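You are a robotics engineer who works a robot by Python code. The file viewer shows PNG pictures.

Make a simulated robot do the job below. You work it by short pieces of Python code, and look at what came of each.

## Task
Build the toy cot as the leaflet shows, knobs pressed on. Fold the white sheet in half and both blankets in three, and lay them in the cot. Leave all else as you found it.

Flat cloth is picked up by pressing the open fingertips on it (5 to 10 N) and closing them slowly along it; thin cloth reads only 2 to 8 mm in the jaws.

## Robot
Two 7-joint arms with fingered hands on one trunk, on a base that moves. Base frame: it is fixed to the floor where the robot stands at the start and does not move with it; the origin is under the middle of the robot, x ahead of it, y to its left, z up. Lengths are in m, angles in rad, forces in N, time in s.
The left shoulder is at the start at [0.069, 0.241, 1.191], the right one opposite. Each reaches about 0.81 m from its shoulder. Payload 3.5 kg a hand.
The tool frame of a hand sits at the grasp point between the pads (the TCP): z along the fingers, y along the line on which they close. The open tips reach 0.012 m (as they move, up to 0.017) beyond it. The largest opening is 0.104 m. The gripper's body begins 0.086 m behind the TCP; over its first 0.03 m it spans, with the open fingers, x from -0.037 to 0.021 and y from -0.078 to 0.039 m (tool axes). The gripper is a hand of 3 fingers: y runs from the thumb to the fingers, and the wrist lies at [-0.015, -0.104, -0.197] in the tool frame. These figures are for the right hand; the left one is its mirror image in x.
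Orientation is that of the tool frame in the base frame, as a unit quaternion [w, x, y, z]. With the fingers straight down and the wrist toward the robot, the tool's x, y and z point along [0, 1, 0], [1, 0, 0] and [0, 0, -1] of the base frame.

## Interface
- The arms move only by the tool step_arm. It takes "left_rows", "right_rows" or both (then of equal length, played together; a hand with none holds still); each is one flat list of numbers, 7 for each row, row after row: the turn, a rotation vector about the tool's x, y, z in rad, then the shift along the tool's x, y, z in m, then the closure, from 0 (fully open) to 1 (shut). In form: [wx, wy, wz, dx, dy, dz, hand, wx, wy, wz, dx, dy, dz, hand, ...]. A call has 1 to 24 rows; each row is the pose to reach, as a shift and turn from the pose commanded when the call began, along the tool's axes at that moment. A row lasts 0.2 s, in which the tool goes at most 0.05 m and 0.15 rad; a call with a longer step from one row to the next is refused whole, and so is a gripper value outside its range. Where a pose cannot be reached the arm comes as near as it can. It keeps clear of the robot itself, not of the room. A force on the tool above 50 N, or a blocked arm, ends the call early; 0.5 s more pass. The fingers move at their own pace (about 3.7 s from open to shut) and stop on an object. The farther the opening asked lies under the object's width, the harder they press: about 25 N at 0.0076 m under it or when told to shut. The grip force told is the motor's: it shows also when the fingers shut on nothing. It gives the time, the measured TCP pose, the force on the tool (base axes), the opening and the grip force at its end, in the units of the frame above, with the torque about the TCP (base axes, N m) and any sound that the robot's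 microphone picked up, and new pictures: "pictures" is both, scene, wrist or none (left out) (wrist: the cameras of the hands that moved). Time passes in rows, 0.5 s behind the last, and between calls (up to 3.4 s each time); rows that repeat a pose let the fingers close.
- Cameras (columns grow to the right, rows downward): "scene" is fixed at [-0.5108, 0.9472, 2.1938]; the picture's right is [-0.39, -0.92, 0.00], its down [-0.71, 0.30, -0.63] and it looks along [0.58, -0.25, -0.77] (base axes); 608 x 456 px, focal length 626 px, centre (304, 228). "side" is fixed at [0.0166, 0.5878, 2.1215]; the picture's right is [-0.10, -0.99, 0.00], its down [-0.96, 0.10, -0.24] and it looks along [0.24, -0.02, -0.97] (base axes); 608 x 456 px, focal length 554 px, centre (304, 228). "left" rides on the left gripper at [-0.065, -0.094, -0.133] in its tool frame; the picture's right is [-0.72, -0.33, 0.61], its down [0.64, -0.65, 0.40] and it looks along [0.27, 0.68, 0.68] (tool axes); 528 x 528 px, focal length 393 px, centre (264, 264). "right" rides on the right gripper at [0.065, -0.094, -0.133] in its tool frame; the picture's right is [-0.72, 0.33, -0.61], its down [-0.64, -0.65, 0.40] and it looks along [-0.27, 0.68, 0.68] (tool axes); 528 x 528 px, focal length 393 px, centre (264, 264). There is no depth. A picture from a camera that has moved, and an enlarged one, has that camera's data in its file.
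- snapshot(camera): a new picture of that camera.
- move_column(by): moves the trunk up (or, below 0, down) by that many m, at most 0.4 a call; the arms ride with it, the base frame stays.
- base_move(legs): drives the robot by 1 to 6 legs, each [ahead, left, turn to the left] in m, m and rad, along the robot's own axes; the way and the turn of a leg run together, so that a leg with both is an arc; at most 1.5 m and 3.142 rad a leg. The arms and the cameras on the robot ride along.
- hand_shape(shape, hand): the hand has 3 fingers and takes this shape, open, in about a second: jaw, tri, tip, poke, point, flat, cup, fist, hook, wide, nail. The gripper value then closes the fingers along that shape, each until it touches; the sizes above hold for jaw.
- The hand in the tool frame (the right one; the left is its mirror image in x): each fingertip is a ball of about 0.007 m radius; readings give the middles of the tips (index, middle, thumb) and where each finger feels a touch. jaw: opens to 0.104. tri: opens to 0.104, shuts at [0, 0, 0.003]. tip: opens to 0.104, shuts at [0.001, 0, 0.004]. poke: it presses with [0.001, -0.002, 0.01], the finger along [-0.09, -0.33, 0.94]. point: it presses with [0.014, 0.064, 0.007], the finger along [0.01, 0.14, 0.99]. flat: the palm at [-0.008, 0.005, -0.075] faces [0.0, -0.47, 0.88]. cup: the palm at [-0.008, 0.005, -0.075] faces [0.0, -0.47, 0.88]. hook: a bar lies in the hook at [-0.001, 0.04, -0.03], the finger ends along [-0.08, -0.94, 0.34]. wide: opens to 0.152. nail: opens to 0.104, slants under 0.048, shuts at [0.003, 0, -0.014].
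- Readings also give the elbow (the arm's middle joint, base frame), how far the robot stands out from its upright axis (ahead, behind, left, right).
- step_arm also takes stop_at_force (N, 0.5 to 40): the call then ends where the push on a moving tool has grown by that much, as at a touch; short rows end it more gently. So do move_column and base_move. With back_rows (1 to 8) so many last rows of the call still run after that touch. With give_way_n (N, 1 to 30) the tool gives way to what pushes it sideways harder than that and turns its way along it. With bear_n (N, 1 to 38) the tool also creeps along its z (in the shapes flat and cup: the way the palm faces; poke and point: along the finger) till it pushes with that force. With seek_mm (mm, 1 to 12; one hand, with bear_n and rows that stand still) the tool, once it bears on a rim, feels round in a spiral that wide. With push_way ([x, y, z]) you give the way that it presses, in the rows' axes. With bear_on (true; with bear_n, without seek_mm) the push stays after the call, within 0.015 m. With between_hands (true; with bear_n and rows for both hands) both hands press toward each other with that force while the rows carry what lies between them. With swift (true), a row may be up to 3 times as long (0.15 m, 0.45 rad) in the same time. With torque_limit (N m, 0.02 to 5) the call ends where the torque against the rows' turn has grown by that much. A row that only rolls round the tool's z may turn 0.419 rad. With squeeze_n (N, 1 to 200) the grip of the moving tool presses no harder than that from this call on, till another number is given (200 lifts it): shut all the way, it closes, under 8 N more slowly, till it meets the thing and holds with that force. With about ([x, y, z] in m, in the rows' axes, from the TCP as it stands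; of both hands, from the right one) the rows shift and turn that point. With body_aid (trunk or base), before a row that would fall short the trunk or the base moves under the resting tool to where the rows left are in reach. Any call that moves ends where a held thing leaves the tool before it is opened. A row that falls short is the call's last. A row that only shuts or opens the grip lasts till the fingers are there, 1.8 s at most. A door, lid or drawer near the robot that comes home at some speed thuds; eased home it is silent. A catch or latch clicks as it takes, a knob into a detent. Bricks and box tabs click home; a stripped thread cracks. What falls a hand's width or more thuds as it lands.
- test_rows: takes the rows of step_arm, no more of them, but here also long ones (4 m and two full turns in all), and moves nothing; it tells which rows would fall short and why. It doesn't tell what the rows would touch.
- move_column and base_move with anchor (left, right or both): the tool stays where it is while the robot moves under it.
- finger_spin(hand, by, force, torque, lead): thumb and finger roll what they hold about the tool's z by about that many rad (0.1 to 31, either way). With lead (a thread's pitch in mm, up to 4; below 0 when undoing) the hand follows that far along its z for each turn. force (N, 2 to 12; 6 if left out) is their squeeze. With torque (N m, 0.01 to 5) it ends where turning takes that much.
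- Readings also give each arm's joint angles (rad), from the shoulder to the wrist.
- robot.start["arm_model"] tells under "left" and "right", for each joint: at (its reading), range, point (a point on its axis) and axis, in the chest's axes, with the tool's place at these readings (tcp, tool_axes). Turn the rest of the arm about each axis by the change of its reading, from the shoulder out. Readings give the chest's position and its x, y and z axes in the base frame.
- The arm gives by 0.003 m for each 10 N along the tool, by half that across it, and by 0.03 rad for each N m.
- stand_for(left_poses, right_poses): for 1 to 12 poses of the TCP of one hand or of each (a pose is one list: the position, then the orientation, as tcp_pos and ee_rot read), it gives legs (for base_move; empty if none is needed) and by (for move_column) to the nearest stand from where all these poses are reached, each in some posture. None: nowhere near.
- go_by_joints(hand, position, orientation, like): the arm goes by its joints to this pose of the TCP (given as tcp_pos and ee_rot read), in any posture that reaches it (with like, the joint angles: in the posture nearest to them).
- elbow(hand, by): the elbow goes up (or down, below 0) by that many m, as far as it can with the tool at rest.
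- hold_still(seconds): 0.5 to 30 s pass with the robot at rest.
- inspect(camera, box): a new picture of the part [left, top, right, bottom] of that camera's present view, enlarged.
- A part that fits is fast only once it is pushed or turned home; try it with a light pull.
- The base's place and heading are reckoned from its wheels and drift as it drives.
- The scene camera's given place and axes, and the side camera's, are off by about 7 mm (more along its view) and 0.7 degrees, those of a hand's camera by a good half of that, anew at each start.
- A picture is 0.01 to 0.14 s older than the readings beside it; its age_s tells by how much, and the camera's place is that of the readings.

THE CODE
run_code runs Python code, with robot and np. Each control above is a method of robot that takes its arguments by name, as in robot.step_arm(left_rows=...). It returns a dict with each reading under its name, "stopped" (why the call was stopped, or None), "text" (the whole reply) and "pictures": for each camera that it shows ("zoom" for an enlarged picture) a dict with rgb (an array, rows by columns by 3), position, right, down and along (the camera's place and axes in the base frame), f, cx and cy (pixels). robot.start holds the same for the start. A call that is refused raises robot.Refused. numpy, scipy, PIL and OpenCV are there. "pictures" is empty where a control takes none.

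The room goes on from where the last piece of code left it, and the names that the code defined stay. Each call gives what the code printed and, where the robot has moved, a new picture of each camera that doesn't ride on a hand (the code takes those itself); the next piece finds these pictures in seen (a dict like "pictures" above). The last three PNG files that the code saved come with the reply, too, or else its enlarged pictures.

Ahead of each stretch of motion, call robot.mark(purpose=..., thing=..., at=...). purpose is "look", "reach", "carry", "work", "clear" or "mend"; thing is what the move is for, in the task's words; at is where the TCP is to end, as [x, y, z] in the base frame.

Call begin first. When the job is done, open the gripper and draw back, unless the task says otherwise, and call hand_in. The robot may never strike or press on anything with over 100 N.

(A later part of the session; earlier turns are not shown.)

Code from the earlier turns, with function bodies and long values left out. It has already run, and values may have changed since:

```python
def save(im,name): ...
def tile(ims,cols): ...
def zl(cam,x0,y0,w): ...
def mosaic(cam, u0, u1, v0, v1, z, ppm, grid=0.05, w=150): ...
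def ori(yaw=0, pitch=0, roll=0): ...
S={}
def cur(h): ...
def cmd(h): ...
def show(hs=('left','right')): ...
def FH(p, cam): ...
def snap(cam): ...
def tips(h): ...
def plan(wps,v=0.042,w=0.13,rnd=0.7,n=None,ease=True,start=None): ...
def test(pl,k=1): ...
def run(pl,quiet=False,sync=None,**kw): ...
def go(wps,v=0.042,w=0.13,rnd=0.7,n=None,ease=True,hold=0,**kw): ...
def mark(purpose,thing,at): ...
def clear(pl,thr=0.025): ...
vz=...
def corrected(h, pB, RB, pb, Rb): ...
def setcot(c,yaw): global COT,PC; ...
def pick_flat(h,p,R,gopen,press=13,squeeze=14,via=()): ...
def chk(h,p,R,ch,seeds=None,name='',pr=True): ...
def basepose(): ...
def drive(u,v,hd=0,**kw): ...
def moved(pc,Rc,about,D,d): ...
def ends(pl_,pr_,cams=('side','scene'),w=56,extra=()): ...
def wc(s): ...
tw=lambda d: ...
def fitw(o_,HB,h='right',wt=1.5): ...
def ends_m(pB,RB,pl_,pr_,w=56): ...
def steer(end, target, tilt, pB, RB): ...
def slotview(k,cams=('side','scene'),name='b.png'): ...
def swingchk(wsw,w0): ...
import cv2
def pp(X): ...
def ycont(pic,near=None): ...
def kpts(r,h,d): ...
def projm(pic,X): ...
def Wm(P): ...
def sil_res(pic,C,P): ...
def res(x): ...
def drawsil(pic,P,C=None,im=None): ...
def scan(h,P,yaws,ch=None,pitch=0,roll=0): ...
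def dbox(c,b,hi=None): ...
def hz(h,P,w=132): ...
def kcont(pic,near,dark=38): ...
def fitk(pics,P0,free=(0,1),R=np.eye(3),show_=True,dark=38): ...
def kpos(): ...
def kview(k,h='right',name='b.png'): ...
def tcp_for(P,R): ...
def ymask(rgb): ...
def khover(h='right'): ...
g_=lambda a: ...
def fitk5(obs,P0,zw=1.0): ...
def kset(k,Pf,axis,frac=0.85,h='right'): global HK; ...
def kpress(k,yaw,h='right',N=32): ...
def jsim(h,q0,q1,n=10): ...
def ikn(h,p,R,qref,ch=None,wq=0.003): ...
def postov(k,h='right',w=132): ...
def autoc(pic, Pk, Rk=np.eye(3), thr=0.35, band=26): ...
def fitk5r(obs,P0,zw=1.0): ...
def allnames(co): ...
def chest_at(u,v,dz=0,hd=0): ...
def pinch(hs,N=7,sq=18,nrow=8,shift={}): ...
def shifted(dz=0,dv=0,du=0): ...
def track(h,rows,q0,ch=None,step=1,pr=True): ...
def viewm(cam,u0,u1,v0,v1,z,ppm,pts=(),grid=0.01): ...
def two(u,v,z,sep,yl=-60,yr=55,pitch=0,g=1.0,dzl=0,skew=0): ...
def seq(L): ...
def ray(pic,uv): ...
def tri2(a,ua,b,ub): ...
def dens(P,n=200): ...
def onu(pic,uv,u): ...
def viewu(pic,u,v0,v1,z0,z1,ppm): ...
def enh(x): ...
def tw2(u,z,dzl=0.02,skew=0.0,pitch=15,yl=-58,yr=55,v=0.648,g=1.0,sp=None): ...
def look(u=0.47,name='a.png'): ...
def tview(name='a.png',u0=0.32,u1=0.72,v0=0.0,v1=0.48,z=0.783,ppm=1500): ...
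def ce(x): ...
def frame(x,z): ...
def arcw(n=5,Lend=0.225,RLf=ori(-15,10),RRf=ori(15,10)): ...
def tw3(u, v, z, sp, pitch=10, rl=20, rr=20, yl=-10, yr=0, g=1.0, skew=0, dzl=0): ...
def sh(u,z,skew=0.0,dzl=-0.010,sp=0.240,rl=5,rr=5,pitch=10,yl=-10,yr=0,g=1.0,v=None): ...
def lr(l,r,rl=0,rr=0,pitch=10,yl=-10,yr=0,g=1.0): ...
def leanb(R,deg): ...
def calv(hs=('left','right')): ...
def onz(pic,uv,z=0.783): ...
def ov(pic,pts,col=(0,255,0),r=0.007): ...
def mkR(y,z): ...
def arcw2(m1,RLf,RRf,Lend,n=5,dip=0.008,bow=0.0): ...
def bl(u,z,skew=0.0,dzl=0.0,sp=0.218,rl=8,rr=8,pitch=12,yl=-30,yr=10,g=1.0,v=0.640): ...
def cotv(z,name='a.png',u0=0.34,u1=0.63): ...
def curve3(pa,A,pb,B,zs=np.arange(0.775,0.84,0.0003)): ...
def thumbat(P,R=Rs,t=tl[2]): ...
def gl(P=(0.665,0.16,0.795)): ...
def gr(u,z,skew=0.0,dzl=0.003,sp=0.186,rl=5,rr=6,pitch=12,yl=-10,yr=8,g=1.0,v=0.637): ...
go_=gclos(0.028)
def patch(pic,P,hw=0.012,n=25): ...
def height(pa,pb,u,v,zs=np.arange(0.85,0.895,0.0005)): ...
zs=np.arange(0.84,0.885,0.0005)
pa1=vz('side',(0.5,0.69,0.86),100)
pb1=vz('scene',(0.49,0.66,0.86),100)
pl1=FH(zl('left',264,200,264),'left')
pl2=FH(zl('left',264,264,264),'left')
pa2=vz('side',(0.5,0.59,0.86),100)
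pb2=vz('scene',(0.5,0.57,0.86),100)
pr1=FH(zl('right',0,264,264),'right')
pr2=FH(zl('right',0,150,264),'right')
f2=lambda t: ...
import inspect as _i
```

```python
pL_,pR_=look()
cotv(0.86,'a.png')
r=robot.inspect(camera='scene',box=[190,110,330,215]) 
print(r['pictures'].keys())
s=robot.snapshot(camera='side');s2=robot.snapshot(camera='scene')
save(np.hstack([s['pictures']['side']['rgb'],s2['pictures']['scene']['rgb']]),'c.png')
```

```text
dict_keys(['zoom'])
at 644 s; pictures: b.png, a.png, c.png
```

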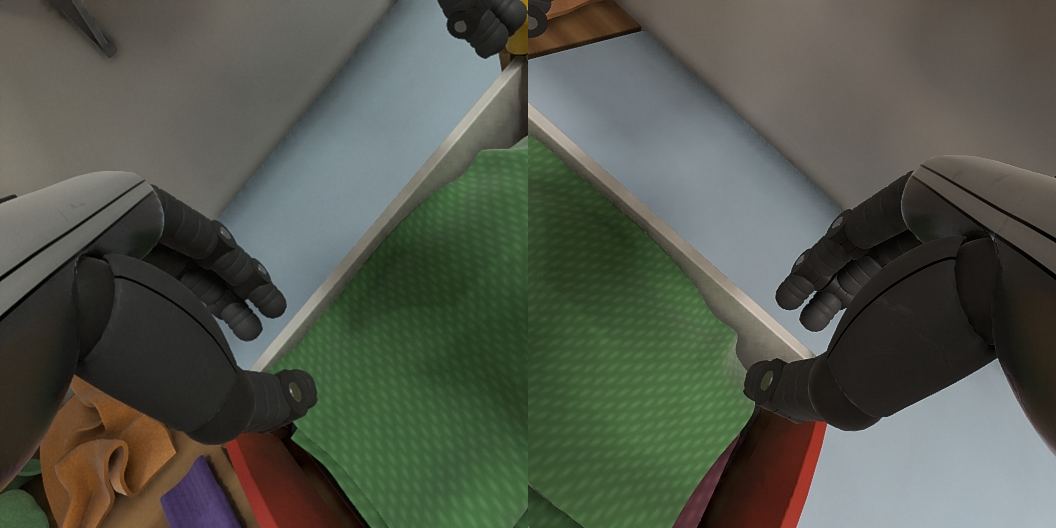

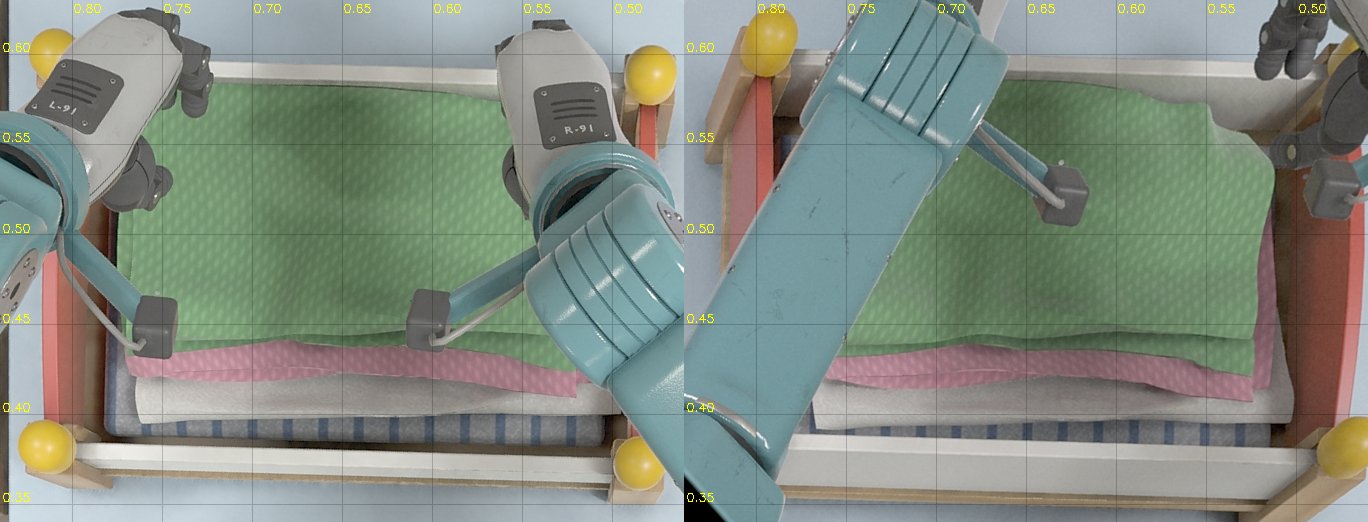

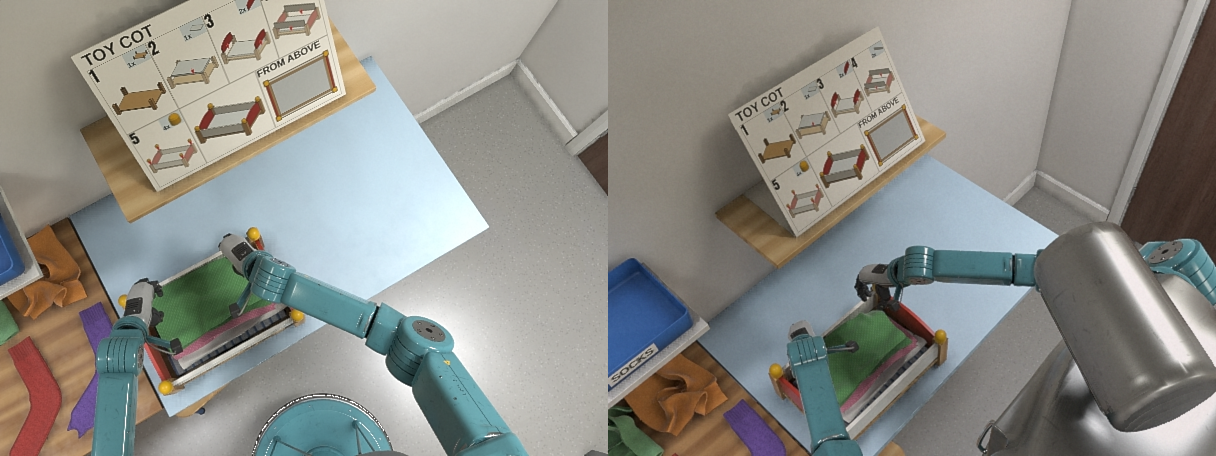

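```python
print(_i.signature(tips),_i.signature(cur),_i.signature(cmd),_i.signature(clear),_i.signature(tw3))
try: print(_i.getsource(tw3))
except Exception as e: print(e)
TH={}
for h in ('left','right'):
    p,R=cur(h)[:2]
    T=np.array(tips(h));print(h,p.round(4),T.round(4))
    print(((T-p)@R).round(4))
    TH[h]=((T-p)@R)[2]
print(go_)
print(robot.hold_still.__doc__)
print(S.keys() if hasattr(S,'keys') else S)
```

```text
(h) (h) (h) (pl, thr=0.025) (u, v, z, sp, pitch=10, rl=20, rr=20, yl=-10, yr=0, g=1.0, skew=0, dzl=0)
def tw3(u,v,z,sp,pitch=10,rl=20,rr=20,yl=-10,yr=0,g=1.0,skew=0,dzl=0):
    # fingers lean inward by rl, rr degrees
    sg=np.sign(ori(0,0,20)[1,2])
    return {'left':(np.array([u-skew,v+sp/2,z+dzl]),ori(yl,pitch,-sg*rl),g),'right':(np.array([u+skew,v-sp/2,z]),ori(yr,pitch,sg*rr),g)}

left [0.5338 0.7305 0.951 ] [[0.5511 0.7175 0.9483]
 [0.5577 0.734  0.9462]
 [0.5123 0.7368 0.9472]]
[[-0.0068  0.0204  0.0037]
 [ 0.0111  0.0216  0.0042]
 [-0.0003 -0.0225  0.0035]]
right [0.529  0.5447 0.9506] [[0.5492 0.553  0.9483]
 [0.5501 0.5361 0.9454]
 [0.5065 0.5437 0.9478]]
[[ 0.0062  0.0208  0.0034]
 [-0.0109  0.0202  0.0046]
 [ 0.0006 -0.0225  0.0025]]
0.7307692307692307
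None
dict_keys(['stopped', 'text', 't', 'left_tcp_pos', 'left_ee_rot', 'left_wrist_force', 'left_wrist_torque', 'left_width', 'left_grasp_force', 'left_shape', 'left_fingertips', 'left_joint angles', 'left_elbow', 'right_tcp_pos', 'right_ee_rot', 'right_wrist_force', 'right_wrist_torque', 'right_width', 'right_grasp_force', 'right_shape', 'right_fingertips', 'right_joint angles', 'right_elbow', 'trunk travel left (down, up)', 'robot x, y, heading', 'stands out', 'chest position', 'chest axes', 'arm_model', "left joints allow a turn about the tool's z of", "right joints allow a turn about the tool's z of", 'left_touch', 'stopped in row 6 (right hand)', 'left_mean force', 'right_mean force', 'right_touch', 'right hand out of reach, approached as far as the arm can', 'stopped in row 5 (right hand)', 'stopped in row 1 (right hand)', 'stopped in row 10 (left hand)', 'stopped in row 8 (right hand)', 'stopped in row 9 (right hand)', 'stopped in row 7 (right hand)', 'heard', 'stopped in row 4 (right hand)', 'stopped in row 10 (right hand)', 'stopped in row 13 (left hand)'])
at 644 s; pictures: none, as the robot has not moved
```

```python
def thp(u,zb,vl=0.722,vr=0.573,pitch=14,rl=5,rr=6,yl=-18,yr=5,dzl=0.0,dul=0.0):
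    w=tw3(0,0,0,0,pitch=pitch,rl=rl,rr=rr,yl=yl,yr=yr,g=go_)
    out={}
    for h,v,dz,du in (('left',vl,dzl,dul),('right',vr,0,0)):
        R=w[h][1]
        out[h]=(np.array([u+du,v,zb+0.007+dz])-R@TH[h],R,go_)
    return out
def wl(*ws): return {h:[w[h] for w in ws] for h in ('left','right')}
w1=thp(0.49,0.875);w2=thp(0.488,0.854);w3=thp(0.466,0.849)
for w in (w2,):
    for h in w:
        p,R,g=w[h];T=np.array(tips(h));p0,R0=cur(h)[:2]
        print(h,p.round(4),(p+(R@((T-p0)@R0).T).T).round(4))
pl=plan(wl(w1,w2,w3))
print(test(pl));print(clear(pl))
```

```text
left [0.5083 0.7165 0.8698] [[0.5259 0.7038 0.8717]
 [0.5326 0.7204 0.87  ]
 [0.488  0.722  0.861 ]]
right [0.5093 0.5734 0.8688] [[0.5297 0.5812 0.8711]
 [0.5309 0.5644 0.868 ]
 [0.488  0.573  0.861 ]]
test: every row is in reach
left fingertips at the last pose, as now bent (base frame): [[0.154, 0.856, 0.867], [0.152, 0.872, 0.866], [0.112, 0.856, 0.857]]
right fingertips at the last pose, as now bent (base frame): [[0.209, 0.745, 0.866], [0.217, 0.73, 0.864], [0.175, 0.72, 0.856]]
every row is in reach
left fingertips at the last pose, as now bent (base frame): [[0.154, 0.856, 0.867], [0.152, 0.872, 0.866], [0.112, 0.856, 0.857]]
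right fingertips at the last pose, as now bent (base frame): [[0.209, 0.745, 0.866], [0.217, 0.73, 0.864], [0.175, 0.72, 0.856]]
rows 5 close: {('left', 'plate'): (0.0128, 'tip', 4), ('right', 'plate'): (0.0118, 'tip', 4)}
None
at 644 s; pictures: scene, side
```

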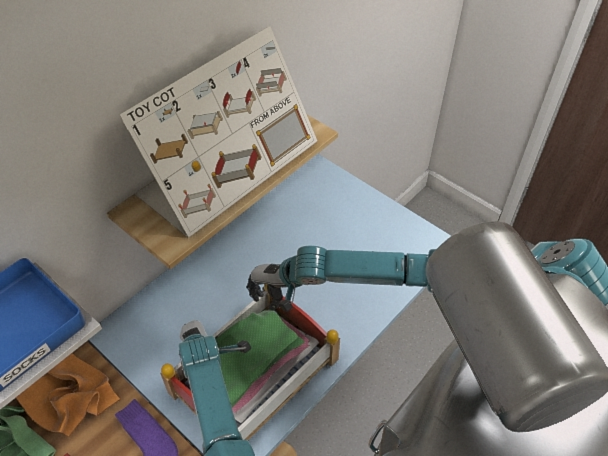

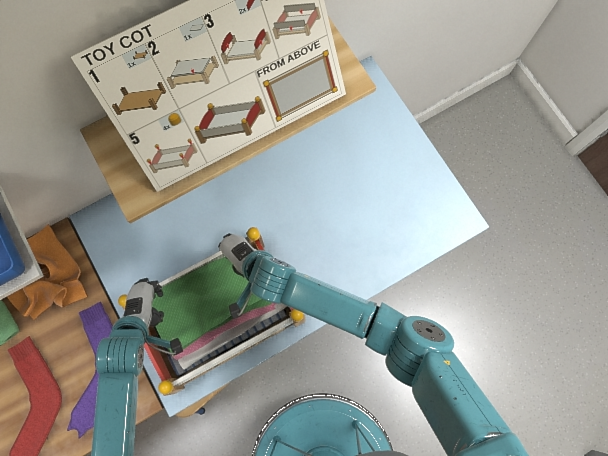

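```python
cl=w2['left'][0]+w2['left'][1]@np.array([-0.065,-0.094,-0.133]);cr=w2['right'][0]+w2['right'][1]@np.array([0.065,-0.094,-0.133])
print(cl.round(3),cr.round(3),np.linalg.norm(cl-cr))
assert np.linalg.norm(cl-cr)>0.06
mark('work','green blanket',thp(0.466,0.849)['right'][0])
r=go(wl(w1,w2),v=0.03,hold=3)
print(S['left_mean force'],S['right_mean force'],S.get('left_touch'),S.get('right_touch'))
print(S['text'])
cotv(0.855,'a.png')
```

```text
[0.374 0.702 0.981] [0.382 0.616 0.981] 0.0862397185127324
t 646.0 stopped None
  left p [0.5079 0.7158 0.8704] err mm [-0.4 -0.7  0.7] deg [-0.2  0.3 -0.2] F [ 0.2 -0.4  0. ] w 0.0292 g 0.0 q [ 0.52  0.12 -0.74  0.9   0.23 -0.35  0.37] elb [0.14 0.9  1.15]
  right p [0.5094 0.5727 0.8693] err mm [ 0.1 -0.7  0.6] deg [ 0.1  0.1 -0. ] F [-0.3  0.3  0.7] w 0.0284 g 0.1 q [ 0.5   0.08 -0.79  0.92 -0.29 -0.5   1.04] elb [0.14 0.4  1.15]
  | left_mean force: [0.24, -0.09, -0.36]
  | right_mean force: [-0.01, 0.39, 0.8]
  | left joints allow a turn about the tool's z of: [0.175, -0.349]
  | right joints allow a turn about the tool's z of: [0.698, -1.047]
[0.24, -0.09, -0.36] [-0.01, 0.39, 0.8] [None, None, [-0.0042, -0.0274, 0.0122]] [None, None, [0.0038, -0.0249, 0.0125]]
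t: 646.0
left_tcp_pos: [0.152, 0.8678, 0.8705]
left_ee_rot: [0.114, 0.658, 0.742, 0.059]
left_wrist_force: [0.4, -0.3, 0.0]
left_mean force: [0.24, -0.09, -0.36]
left_wrist_torque: [0.02, 0.06, 0.0]
left_width: 0.0292
left_grasp_force: 0.0
left_shape: jaw
left_fingertips: [[-0.0068, 0.0204, 0.0037], [0.0111, 0.0216, 0.0042], [-0.0003, -0.0225, 0.0035]]
left_joint angles: [0.517, 0.12, -0.738, 0.895, 0.229, -0.354, 0.368]
left_elbow: [-0.254, 0.884, 1.151]
right_tcp_pos: [0.2125, 0.7381, 0.8694]
right_ee_rot: [0.015, 0.506, 0.853, 0.131]
right_wrist_force: [-0.4, 0.2, 0.7]
right_mean force: [-0.01, 0.39, 0.8]
right_wrist_torque: [-0.11, 0.01, -0.03]
right_width: 0.0284
right_grasp_force: 0.1
right_shape: jaw
right_fingertips: [[0.0062, 0.0208, 0.0034], [-0.0109, 0.0202, 0.0046], [0.0006, -0.0225, 0.0025]]
right_joint angles: [0.503, 0.082, -0.794, 0.92, -0.291, -0.499, 1.045]
right_elbow: [-0.047, 0.4269, 1.147]
left joints allow a turn about the tool's z of: [0.175, -0.349]
right joints allow a turn about the tool's z of: [0.698, -1.047]
trunk travel left (down, up): [-0.5, 0.254]
robot x, y, heading: [-0.3162, 0.5718, 0.434]
stands out: [0.61, 0.24, 0.33, 0.32]
chest position: [-0.3105, 0.5741, 1.4067]
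chest axes: [[0.9069, 0.4208, -0.0225], [-0.4209, 0.9071, 0.0], [0.0204, 0.0095, 0.9997]]
at 646 s; pictures: scene, side, a.png
```

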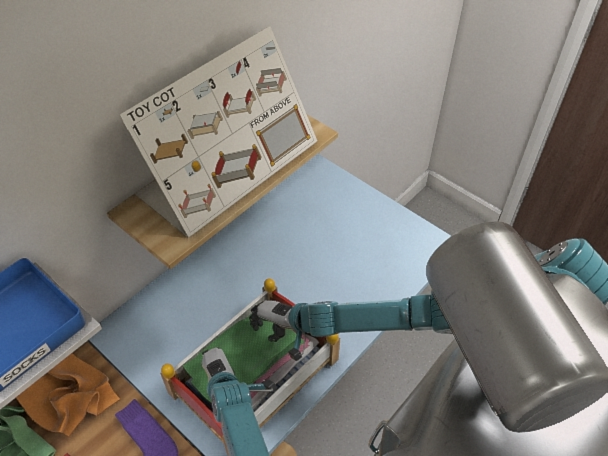

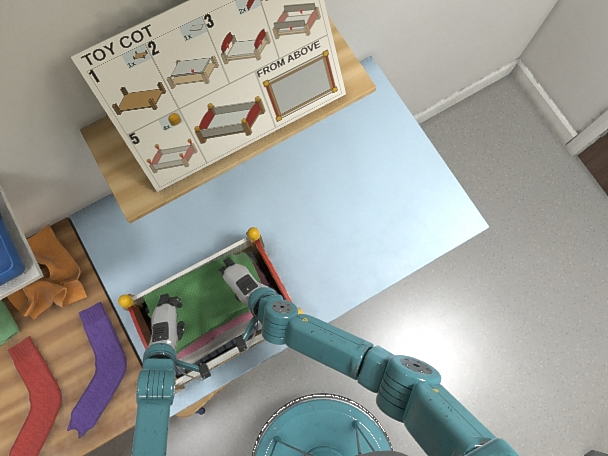

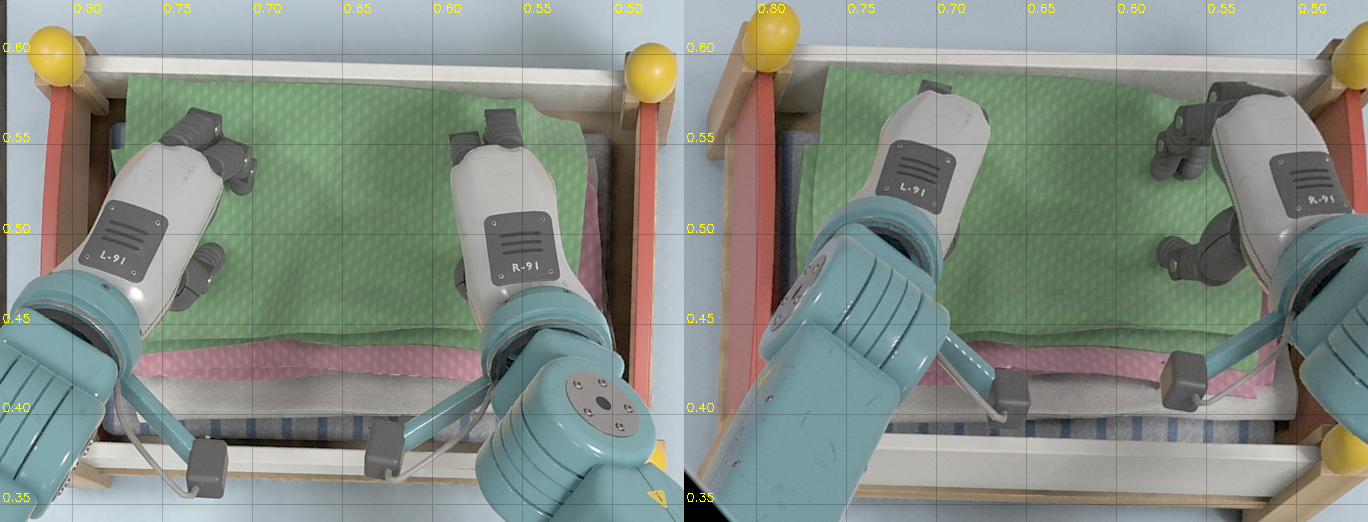

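```python
F0={h:np.array(S[h+'_mean force']) for h in ('left','right')}
pL0=FH(snap('left'),'left');pR0=FH(snap('right'),'right')
def st(w,n=1,hold=3):
    r=go(wl(w),n=n,hold=hold)
    print({h:(np.array(S[h+'_mean force'])-F0[h]).round(2) for h in F0},[l for l in S['text'].split('\n') if 'touch' in l])
st(thp(0.488,0.850))
pL_=FH(snap('left'),'left');pR_=FH(snap('right'),'right')
save(np.vstack([np.hstack([pL0['rgb'],pR0['rgb']]),np.hstack([pL_['rgb'],pR_['rgb']])]),'b.png')
```

```text
t 646.9 stopped None
  left p [0.5079 0.7156 0.8666] err mm [-0.4 -0.9  0.9] deg [-0.2  0.3 -0.2] F [-0.6 -0.2 -0.6] w 0.0292 g 0.1 q [ 0.52  0.11 -0.74  0.87  0.23 -0.34  0.36] elb [0.15 0.9  1.15]
  right p [0.5095 0.5728 0.8654] err mm [ 0.3 -0.7  0.7] deg [ 0.1  0.1 -0. ] F [-0.4  0.5  1.2] w 0.0284 g 0.0 q [ 0.5   0.07 -0.79  0.89 -0.31 -0.48  1.05] elb [0.15 0.4  1.15]
  | left_mean force: [-0.37, -0.27, -0.65]
  | right_mean force: [-0.67, 0.43, 0.95]
  | left joints allow a turn about the tool's z of: [0.175, -0.349]
  | right joints allow a turn about the tool's z of: [0.698, -1.047]
{'left': array([-0.61, -0.18, -0.29]), 'right': array([-0.66,  0.04,  0.15])} []
at 647 s; pictures: scene, side, b.png
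```

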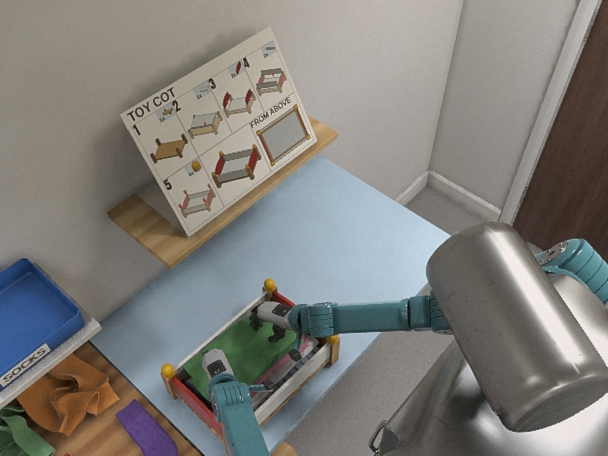

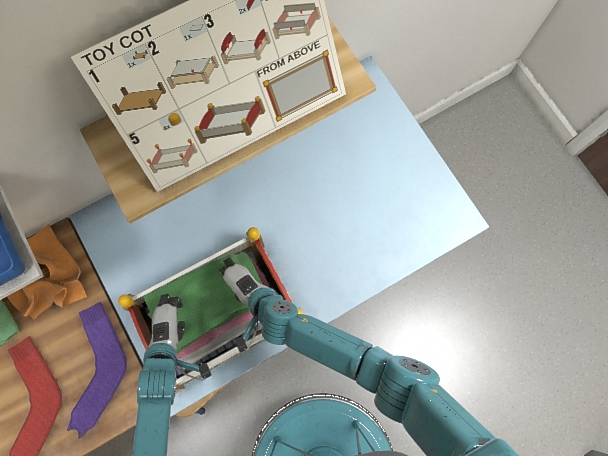

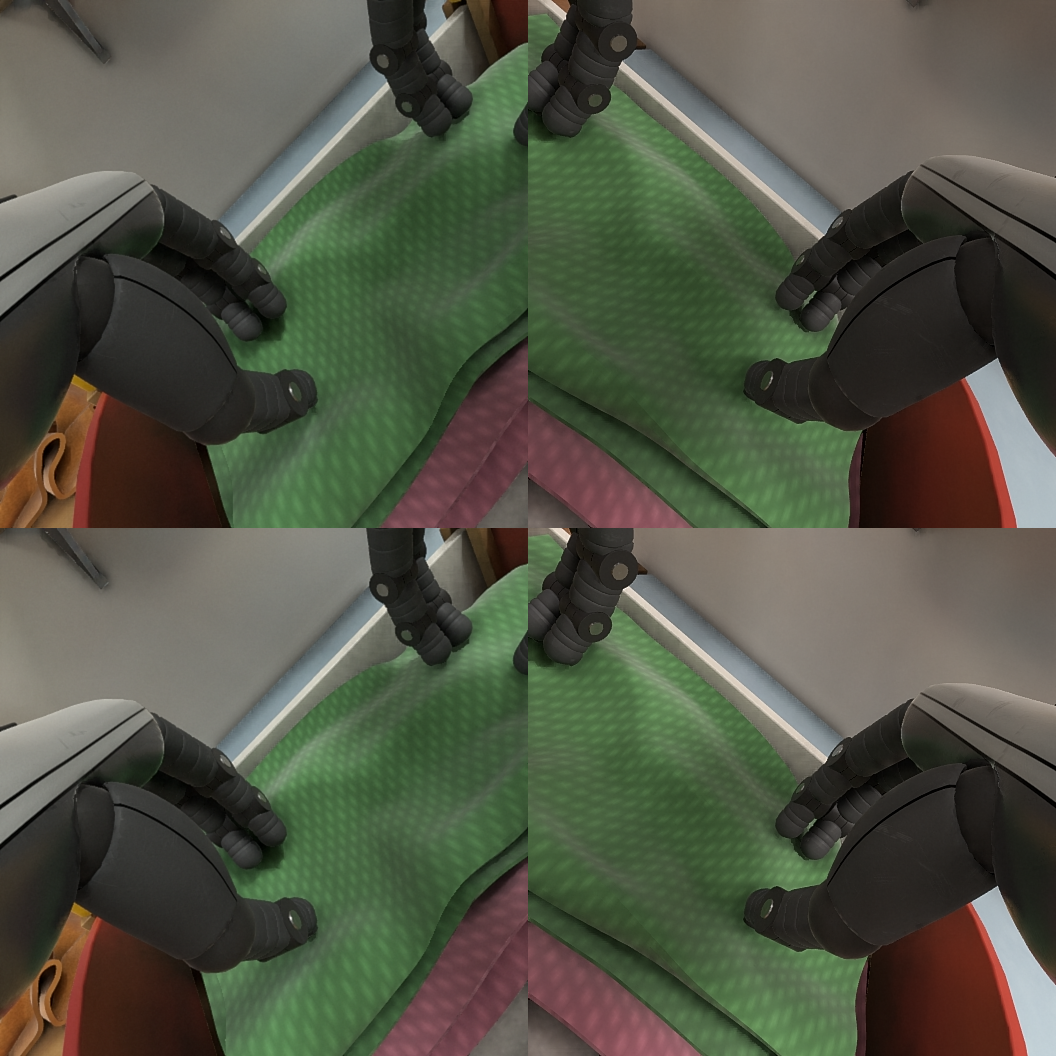

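```python
import cv2
def flowv(a,b,box,sc=3,step=12):
    A=cv2.cvtColor(a,cv2.COLOR_RGB2GRAY);B=cv2.cvtColor(b,cv2.COLOR_RGB2GRAY)
    def nrm(x):
        x=x.astype(np.float32);m=cv2.GaussianBlur(x,(0,0),6);x=(x-m)/(m+10);return np.clip(128+x*900,0,255).astype(np.uint8)
    dis=cv2.DISOpticalFlow_create(cv2.DISOPTICAL_FLOW_PRESET_MEDIUM);dis.setFinestScale(0)
    f=dis.calc(nrm(A),nrm(B),None)
    x0,y0,x1,y1=box
    im=cv2.resize(b[y0:y1,x0:x1],None,fx=sc,fy=sc,interpolation=cv2.INTER_CUBIC).copy()
    for y in range(y0+6,y1,step):
        for x in range(x0+6,x1,step):
            p=(int((x-x0)*sc),int((y-y0)*sc));q=(int((x-x0+f[y,x,0])*sc),int((y-y0+f[y,x,1])*sc))
            cv2.line(im,p,q,(255,255,0),1);cv2.circle(im,p,1,(255,0,0),-1)
    return im
save(np.hstack([flowv(pL0['rgb'],pL_['rgb'],(220,260,440,500)),flowv(pR0['rgb'],pR_['rgb'],(88,260,308,500))]),'b.png')
```

```text
at 647 s; pictures: b.png
```

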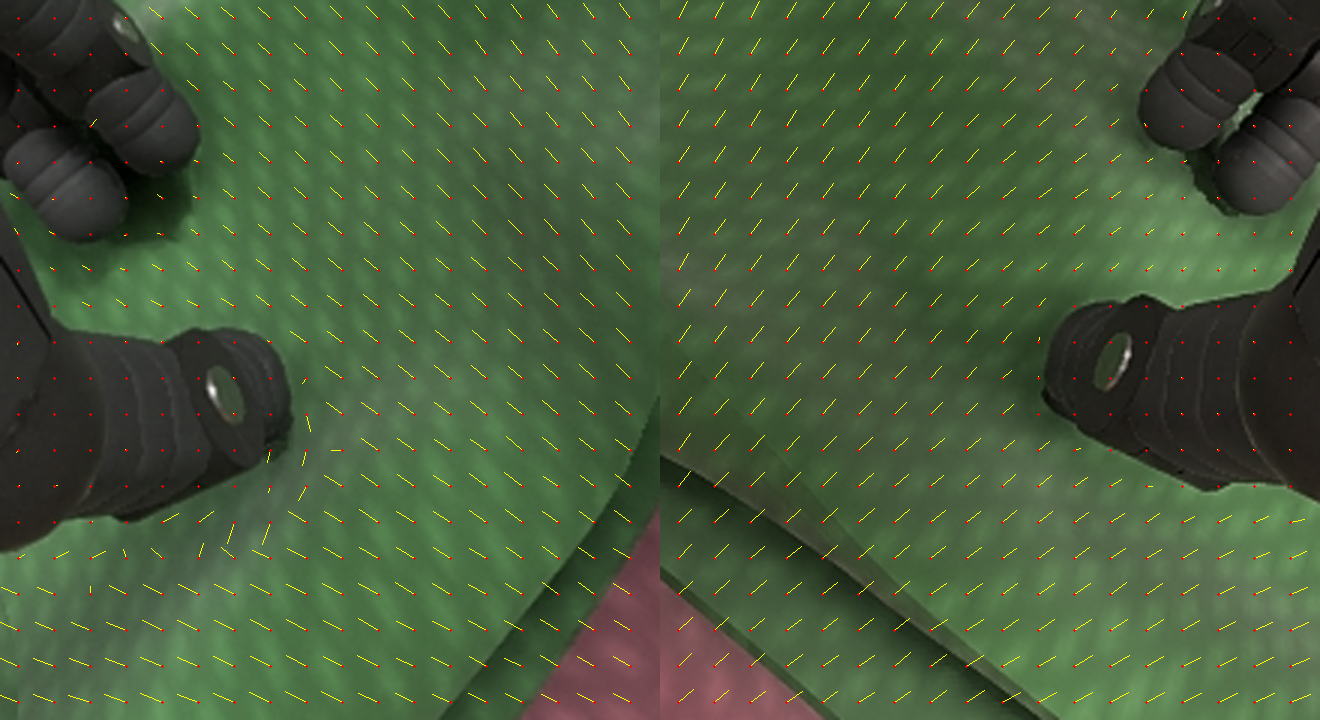

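```python
def mos(cam,z=0.855): return np.array(mosaic(cam,0.38,0.62,0.47,0.81,z,2000,grid=1.0,w=150))
M0={c:mos(c) for c in ('side','scene')}
r=go(wl(thp(0.488,0.8475),thp(0.480,0.8475)),v=0.004,hold=3)
print({h:(np.array(S[h+'_mean force'])-F0[h]).round(2) for h in F0},[l for l in S['text'].split('\n') if 'touch' in l])
M1={c:mos(c) for c in ('side','scene')}
save(np.vstack([np.hstack([M0['side'],M0['scene']]),np.hstack([M1['side'],M1['scene']])]),'a.png')
H,Wd=M0['side'].shape[:2]
save(np.hstack([flowv(M0[c],M1[c],(0,0,Wd,H),sc=1,step=16) for c in ('side','scene')]),'b.png')
```

```text
t 648.6 stopped None
  left p [0.5005 0.7166 0.864 ] err mm [0.2 0.  0.8] deg [-0.2  0.3 -0.2] F [ 0.5 -0.3 -0.6] w 0.0292 g 0.1 q [ 0.49  0.12 -0.73  0.9   0.21 -0.35  0.37] elb [0.14 0.9  1.15]
  right p [0.5019 0.5721 0.8627] err mm [ 0.6 -1.4  0.5] deg [ 0.1  0.1 -0. ] F [0.3 0.7 0.3] w 0.0284 g 0.0 q [ 0.48  0.08 -0.78  0.93 -0.32 -0.49  1.06] elb [0.14 0.4  1.14]
  | left_mean force: [0.39, -0.22, -0.41]
  | right_mean force: [0.04, 0.76, 0.2]
  | left joints allow a turn about the tool's z of: [0.175, -0.349]
  | right joints allow a turn about the tool's z of: [0.698, -1.047]
{'left': array([ 0.15, -0.13, -0.05]), 'right': array([ 0.05,  0.37, -0.6 ])} []
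at 649 s; pictures: scene, side, a.png, b.png
```

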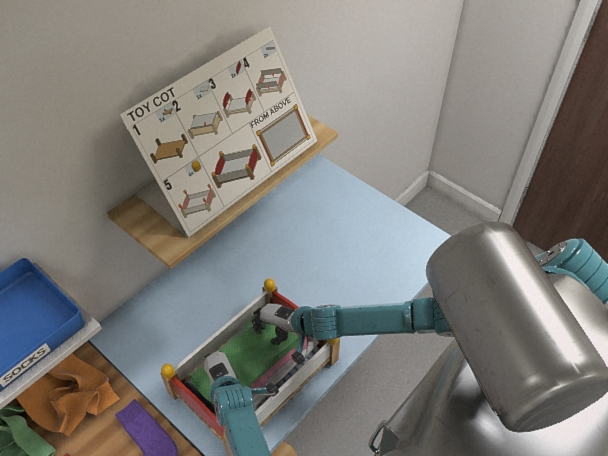

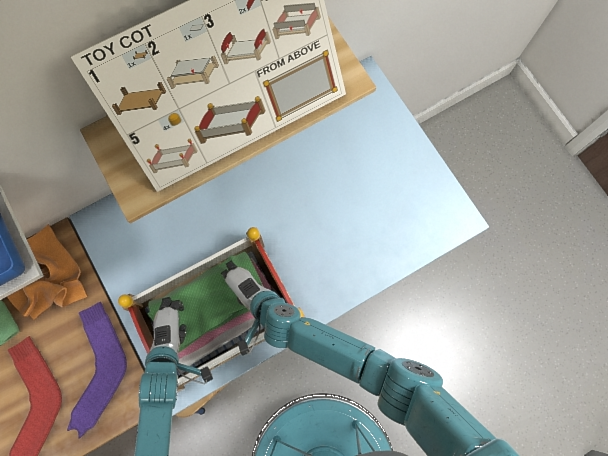

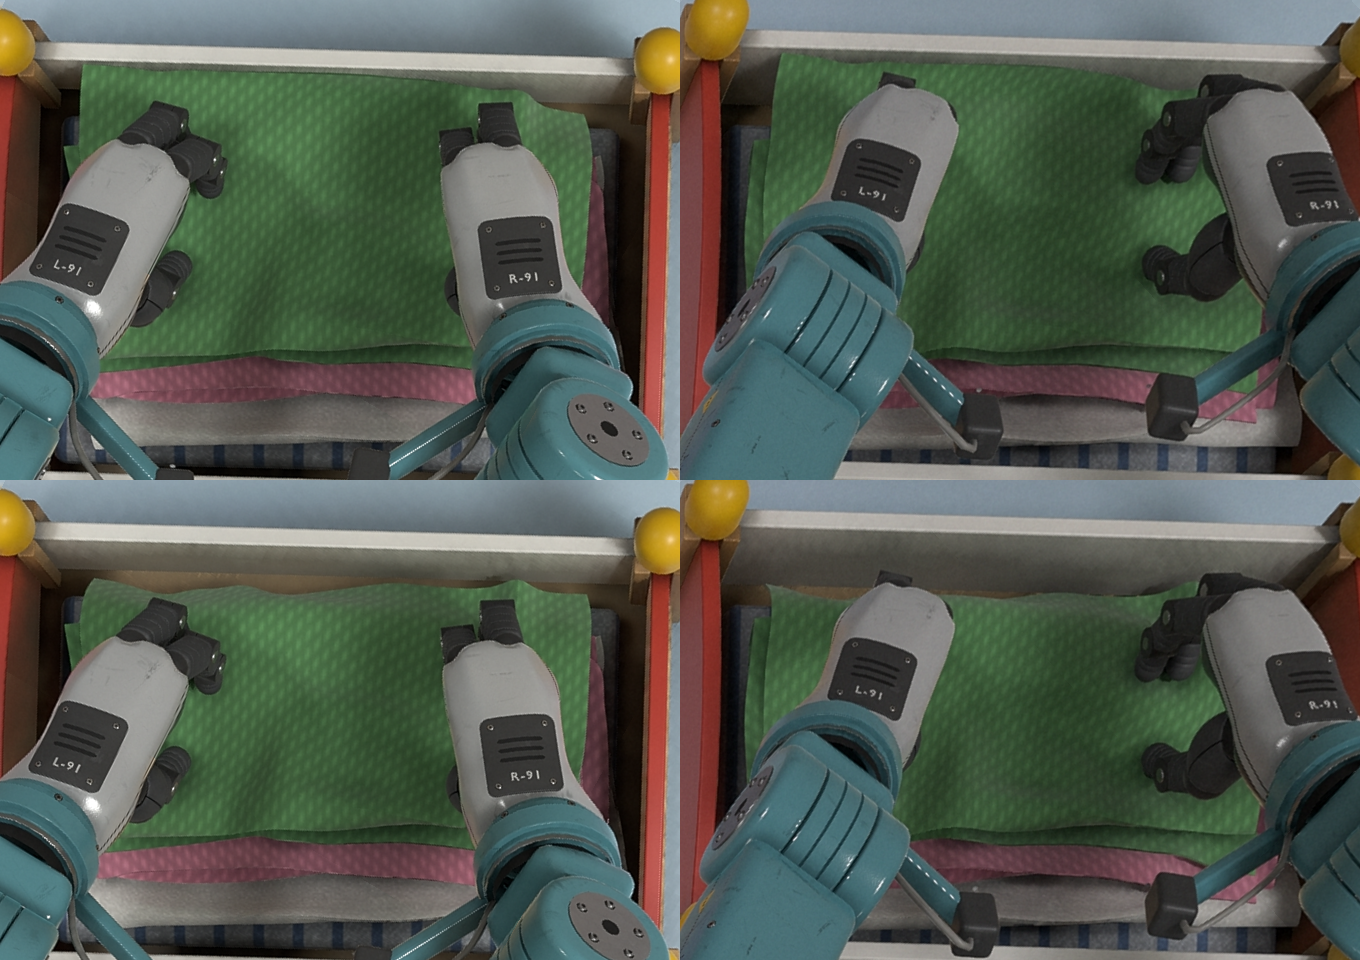

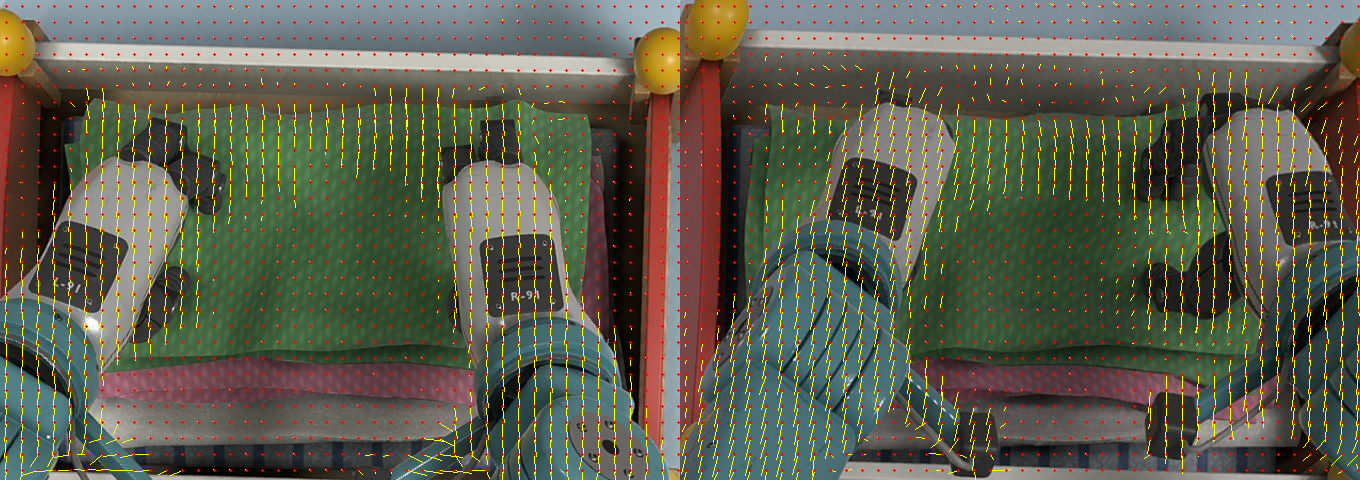

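```python
pL1,pR1=pL_,pR_
pL_=FH(snap('left'),'left');pR_=FH(snap('right'),'right')
save(np.vstack([np.hstack([g_(pL1['rgb']),g_(pR1['rgb'])]),np.hstack([g_(pL_['rgb']),g_(pR_['rgb'])])]),'b.png')
cotv(0.855,'a.png')
```

```text
at 649 s; pictures: b.png, a.png
```

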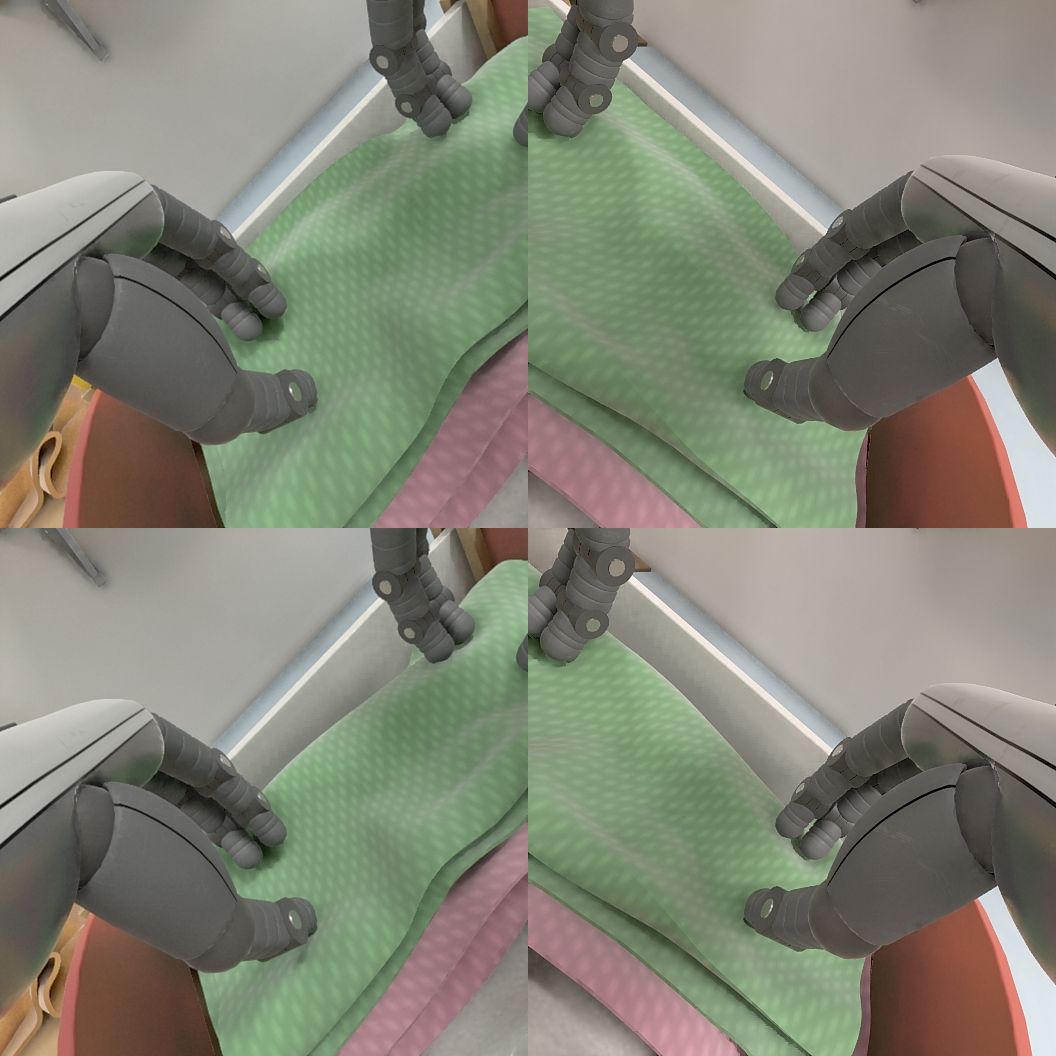

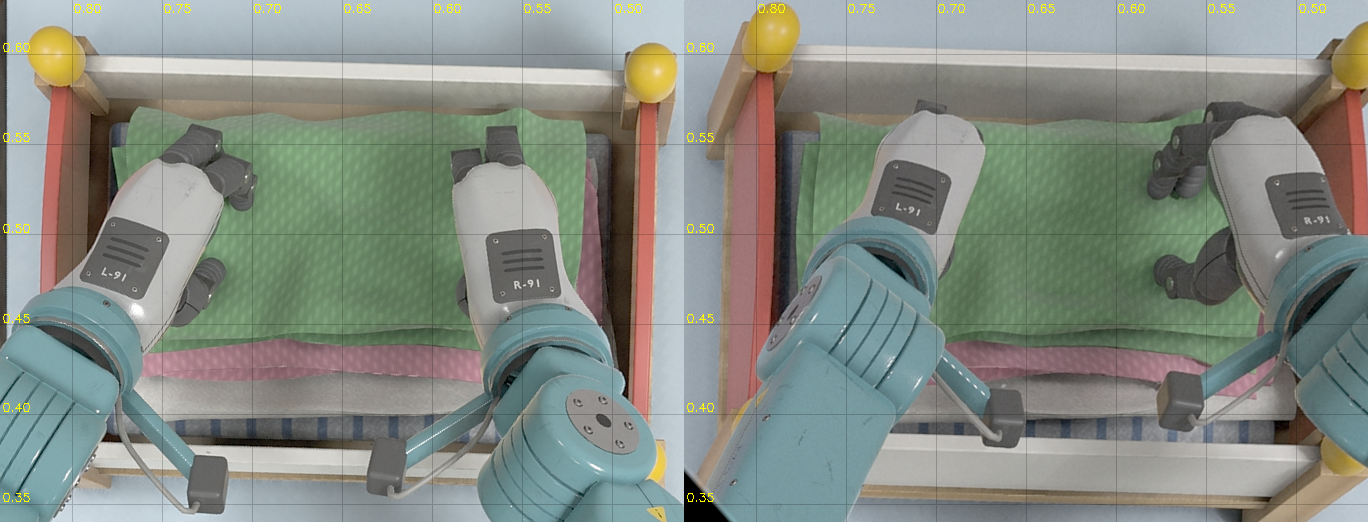

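```python
M0={c:mos(c) for c in ('side','scene')};pL1,pR1=pL_,pR_
r=go(wl(thp(0.480,0.845),thp(0.473,0.845)),v=0.004,hold=3,stop_at_force=4)
print({h:(np.array(S[h+'_mean force'])-F0[h]).round(2) for h in F0},[l for l in S['text'].split('\n') if 'touch' in l])
M1={c:mos(c) for c in ('side','scene')}
pL_=FH(snap('left'),'left');pR_=FH(snap('right'),'right')
save(np.vstack([np.hstack([M0['side'],M0['scene']]),np.hstack([M1['side'],M1['scene']])]),'a.png')
save(np.hstack([flowv(M0[c],M1[c],(0,0,Wd,H),sc=1,step=16) for c in ('side','scene')]),'b.png')
save(np.hstack([flowv(pL1['rgb'],pL_['rgb'],(220,260,440,500)),flowv(pR1['rgb'],pR_['rgb'],(88,260,308,500))]),'c.png')
```

```text
t 650.6 stopped None
  left p [0.4934 0.7161 0.8619] err mm [ 0.2 -0.4  1.2] deg [-0.2  0.3 -0.2] F [ 0.2  0.1 -0.8] w 0.0293 g 0.1 q [ 0.46  0.13 -0.71  0.94  0.18 -0.35  0.38] elb [0.13 0.9  1.14]
  right p [0.4948 0.5723 0.8601] err mm [ 0.5 -1.1  0.4] deg [ 0.1  0.1 -0. ] F [1.4 0.8 2.6] w 0.0288 g 0.1 q [ 0.45  0.09 -0.78  0.95 -0.34 -0.5   1.06] elb [0.13 0.39 1.14]
  | left_mean force: [-0.06, 0.08, -0.84]
  | right_mean force: [0.79, 0.93, 2.14]
  | left joints allow a turn about the tool's z of: [0.175, -0.349]
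  | right joints allow a turn about the tool's z of: [0.524, -1.047]
{'left': array([-0.3 ,  0.17, -0.48]), 'right': array([0.8 , 0.54, 1.34])} []
at 651 s; pictures: scene, side, a.png, b.png, c.png
```

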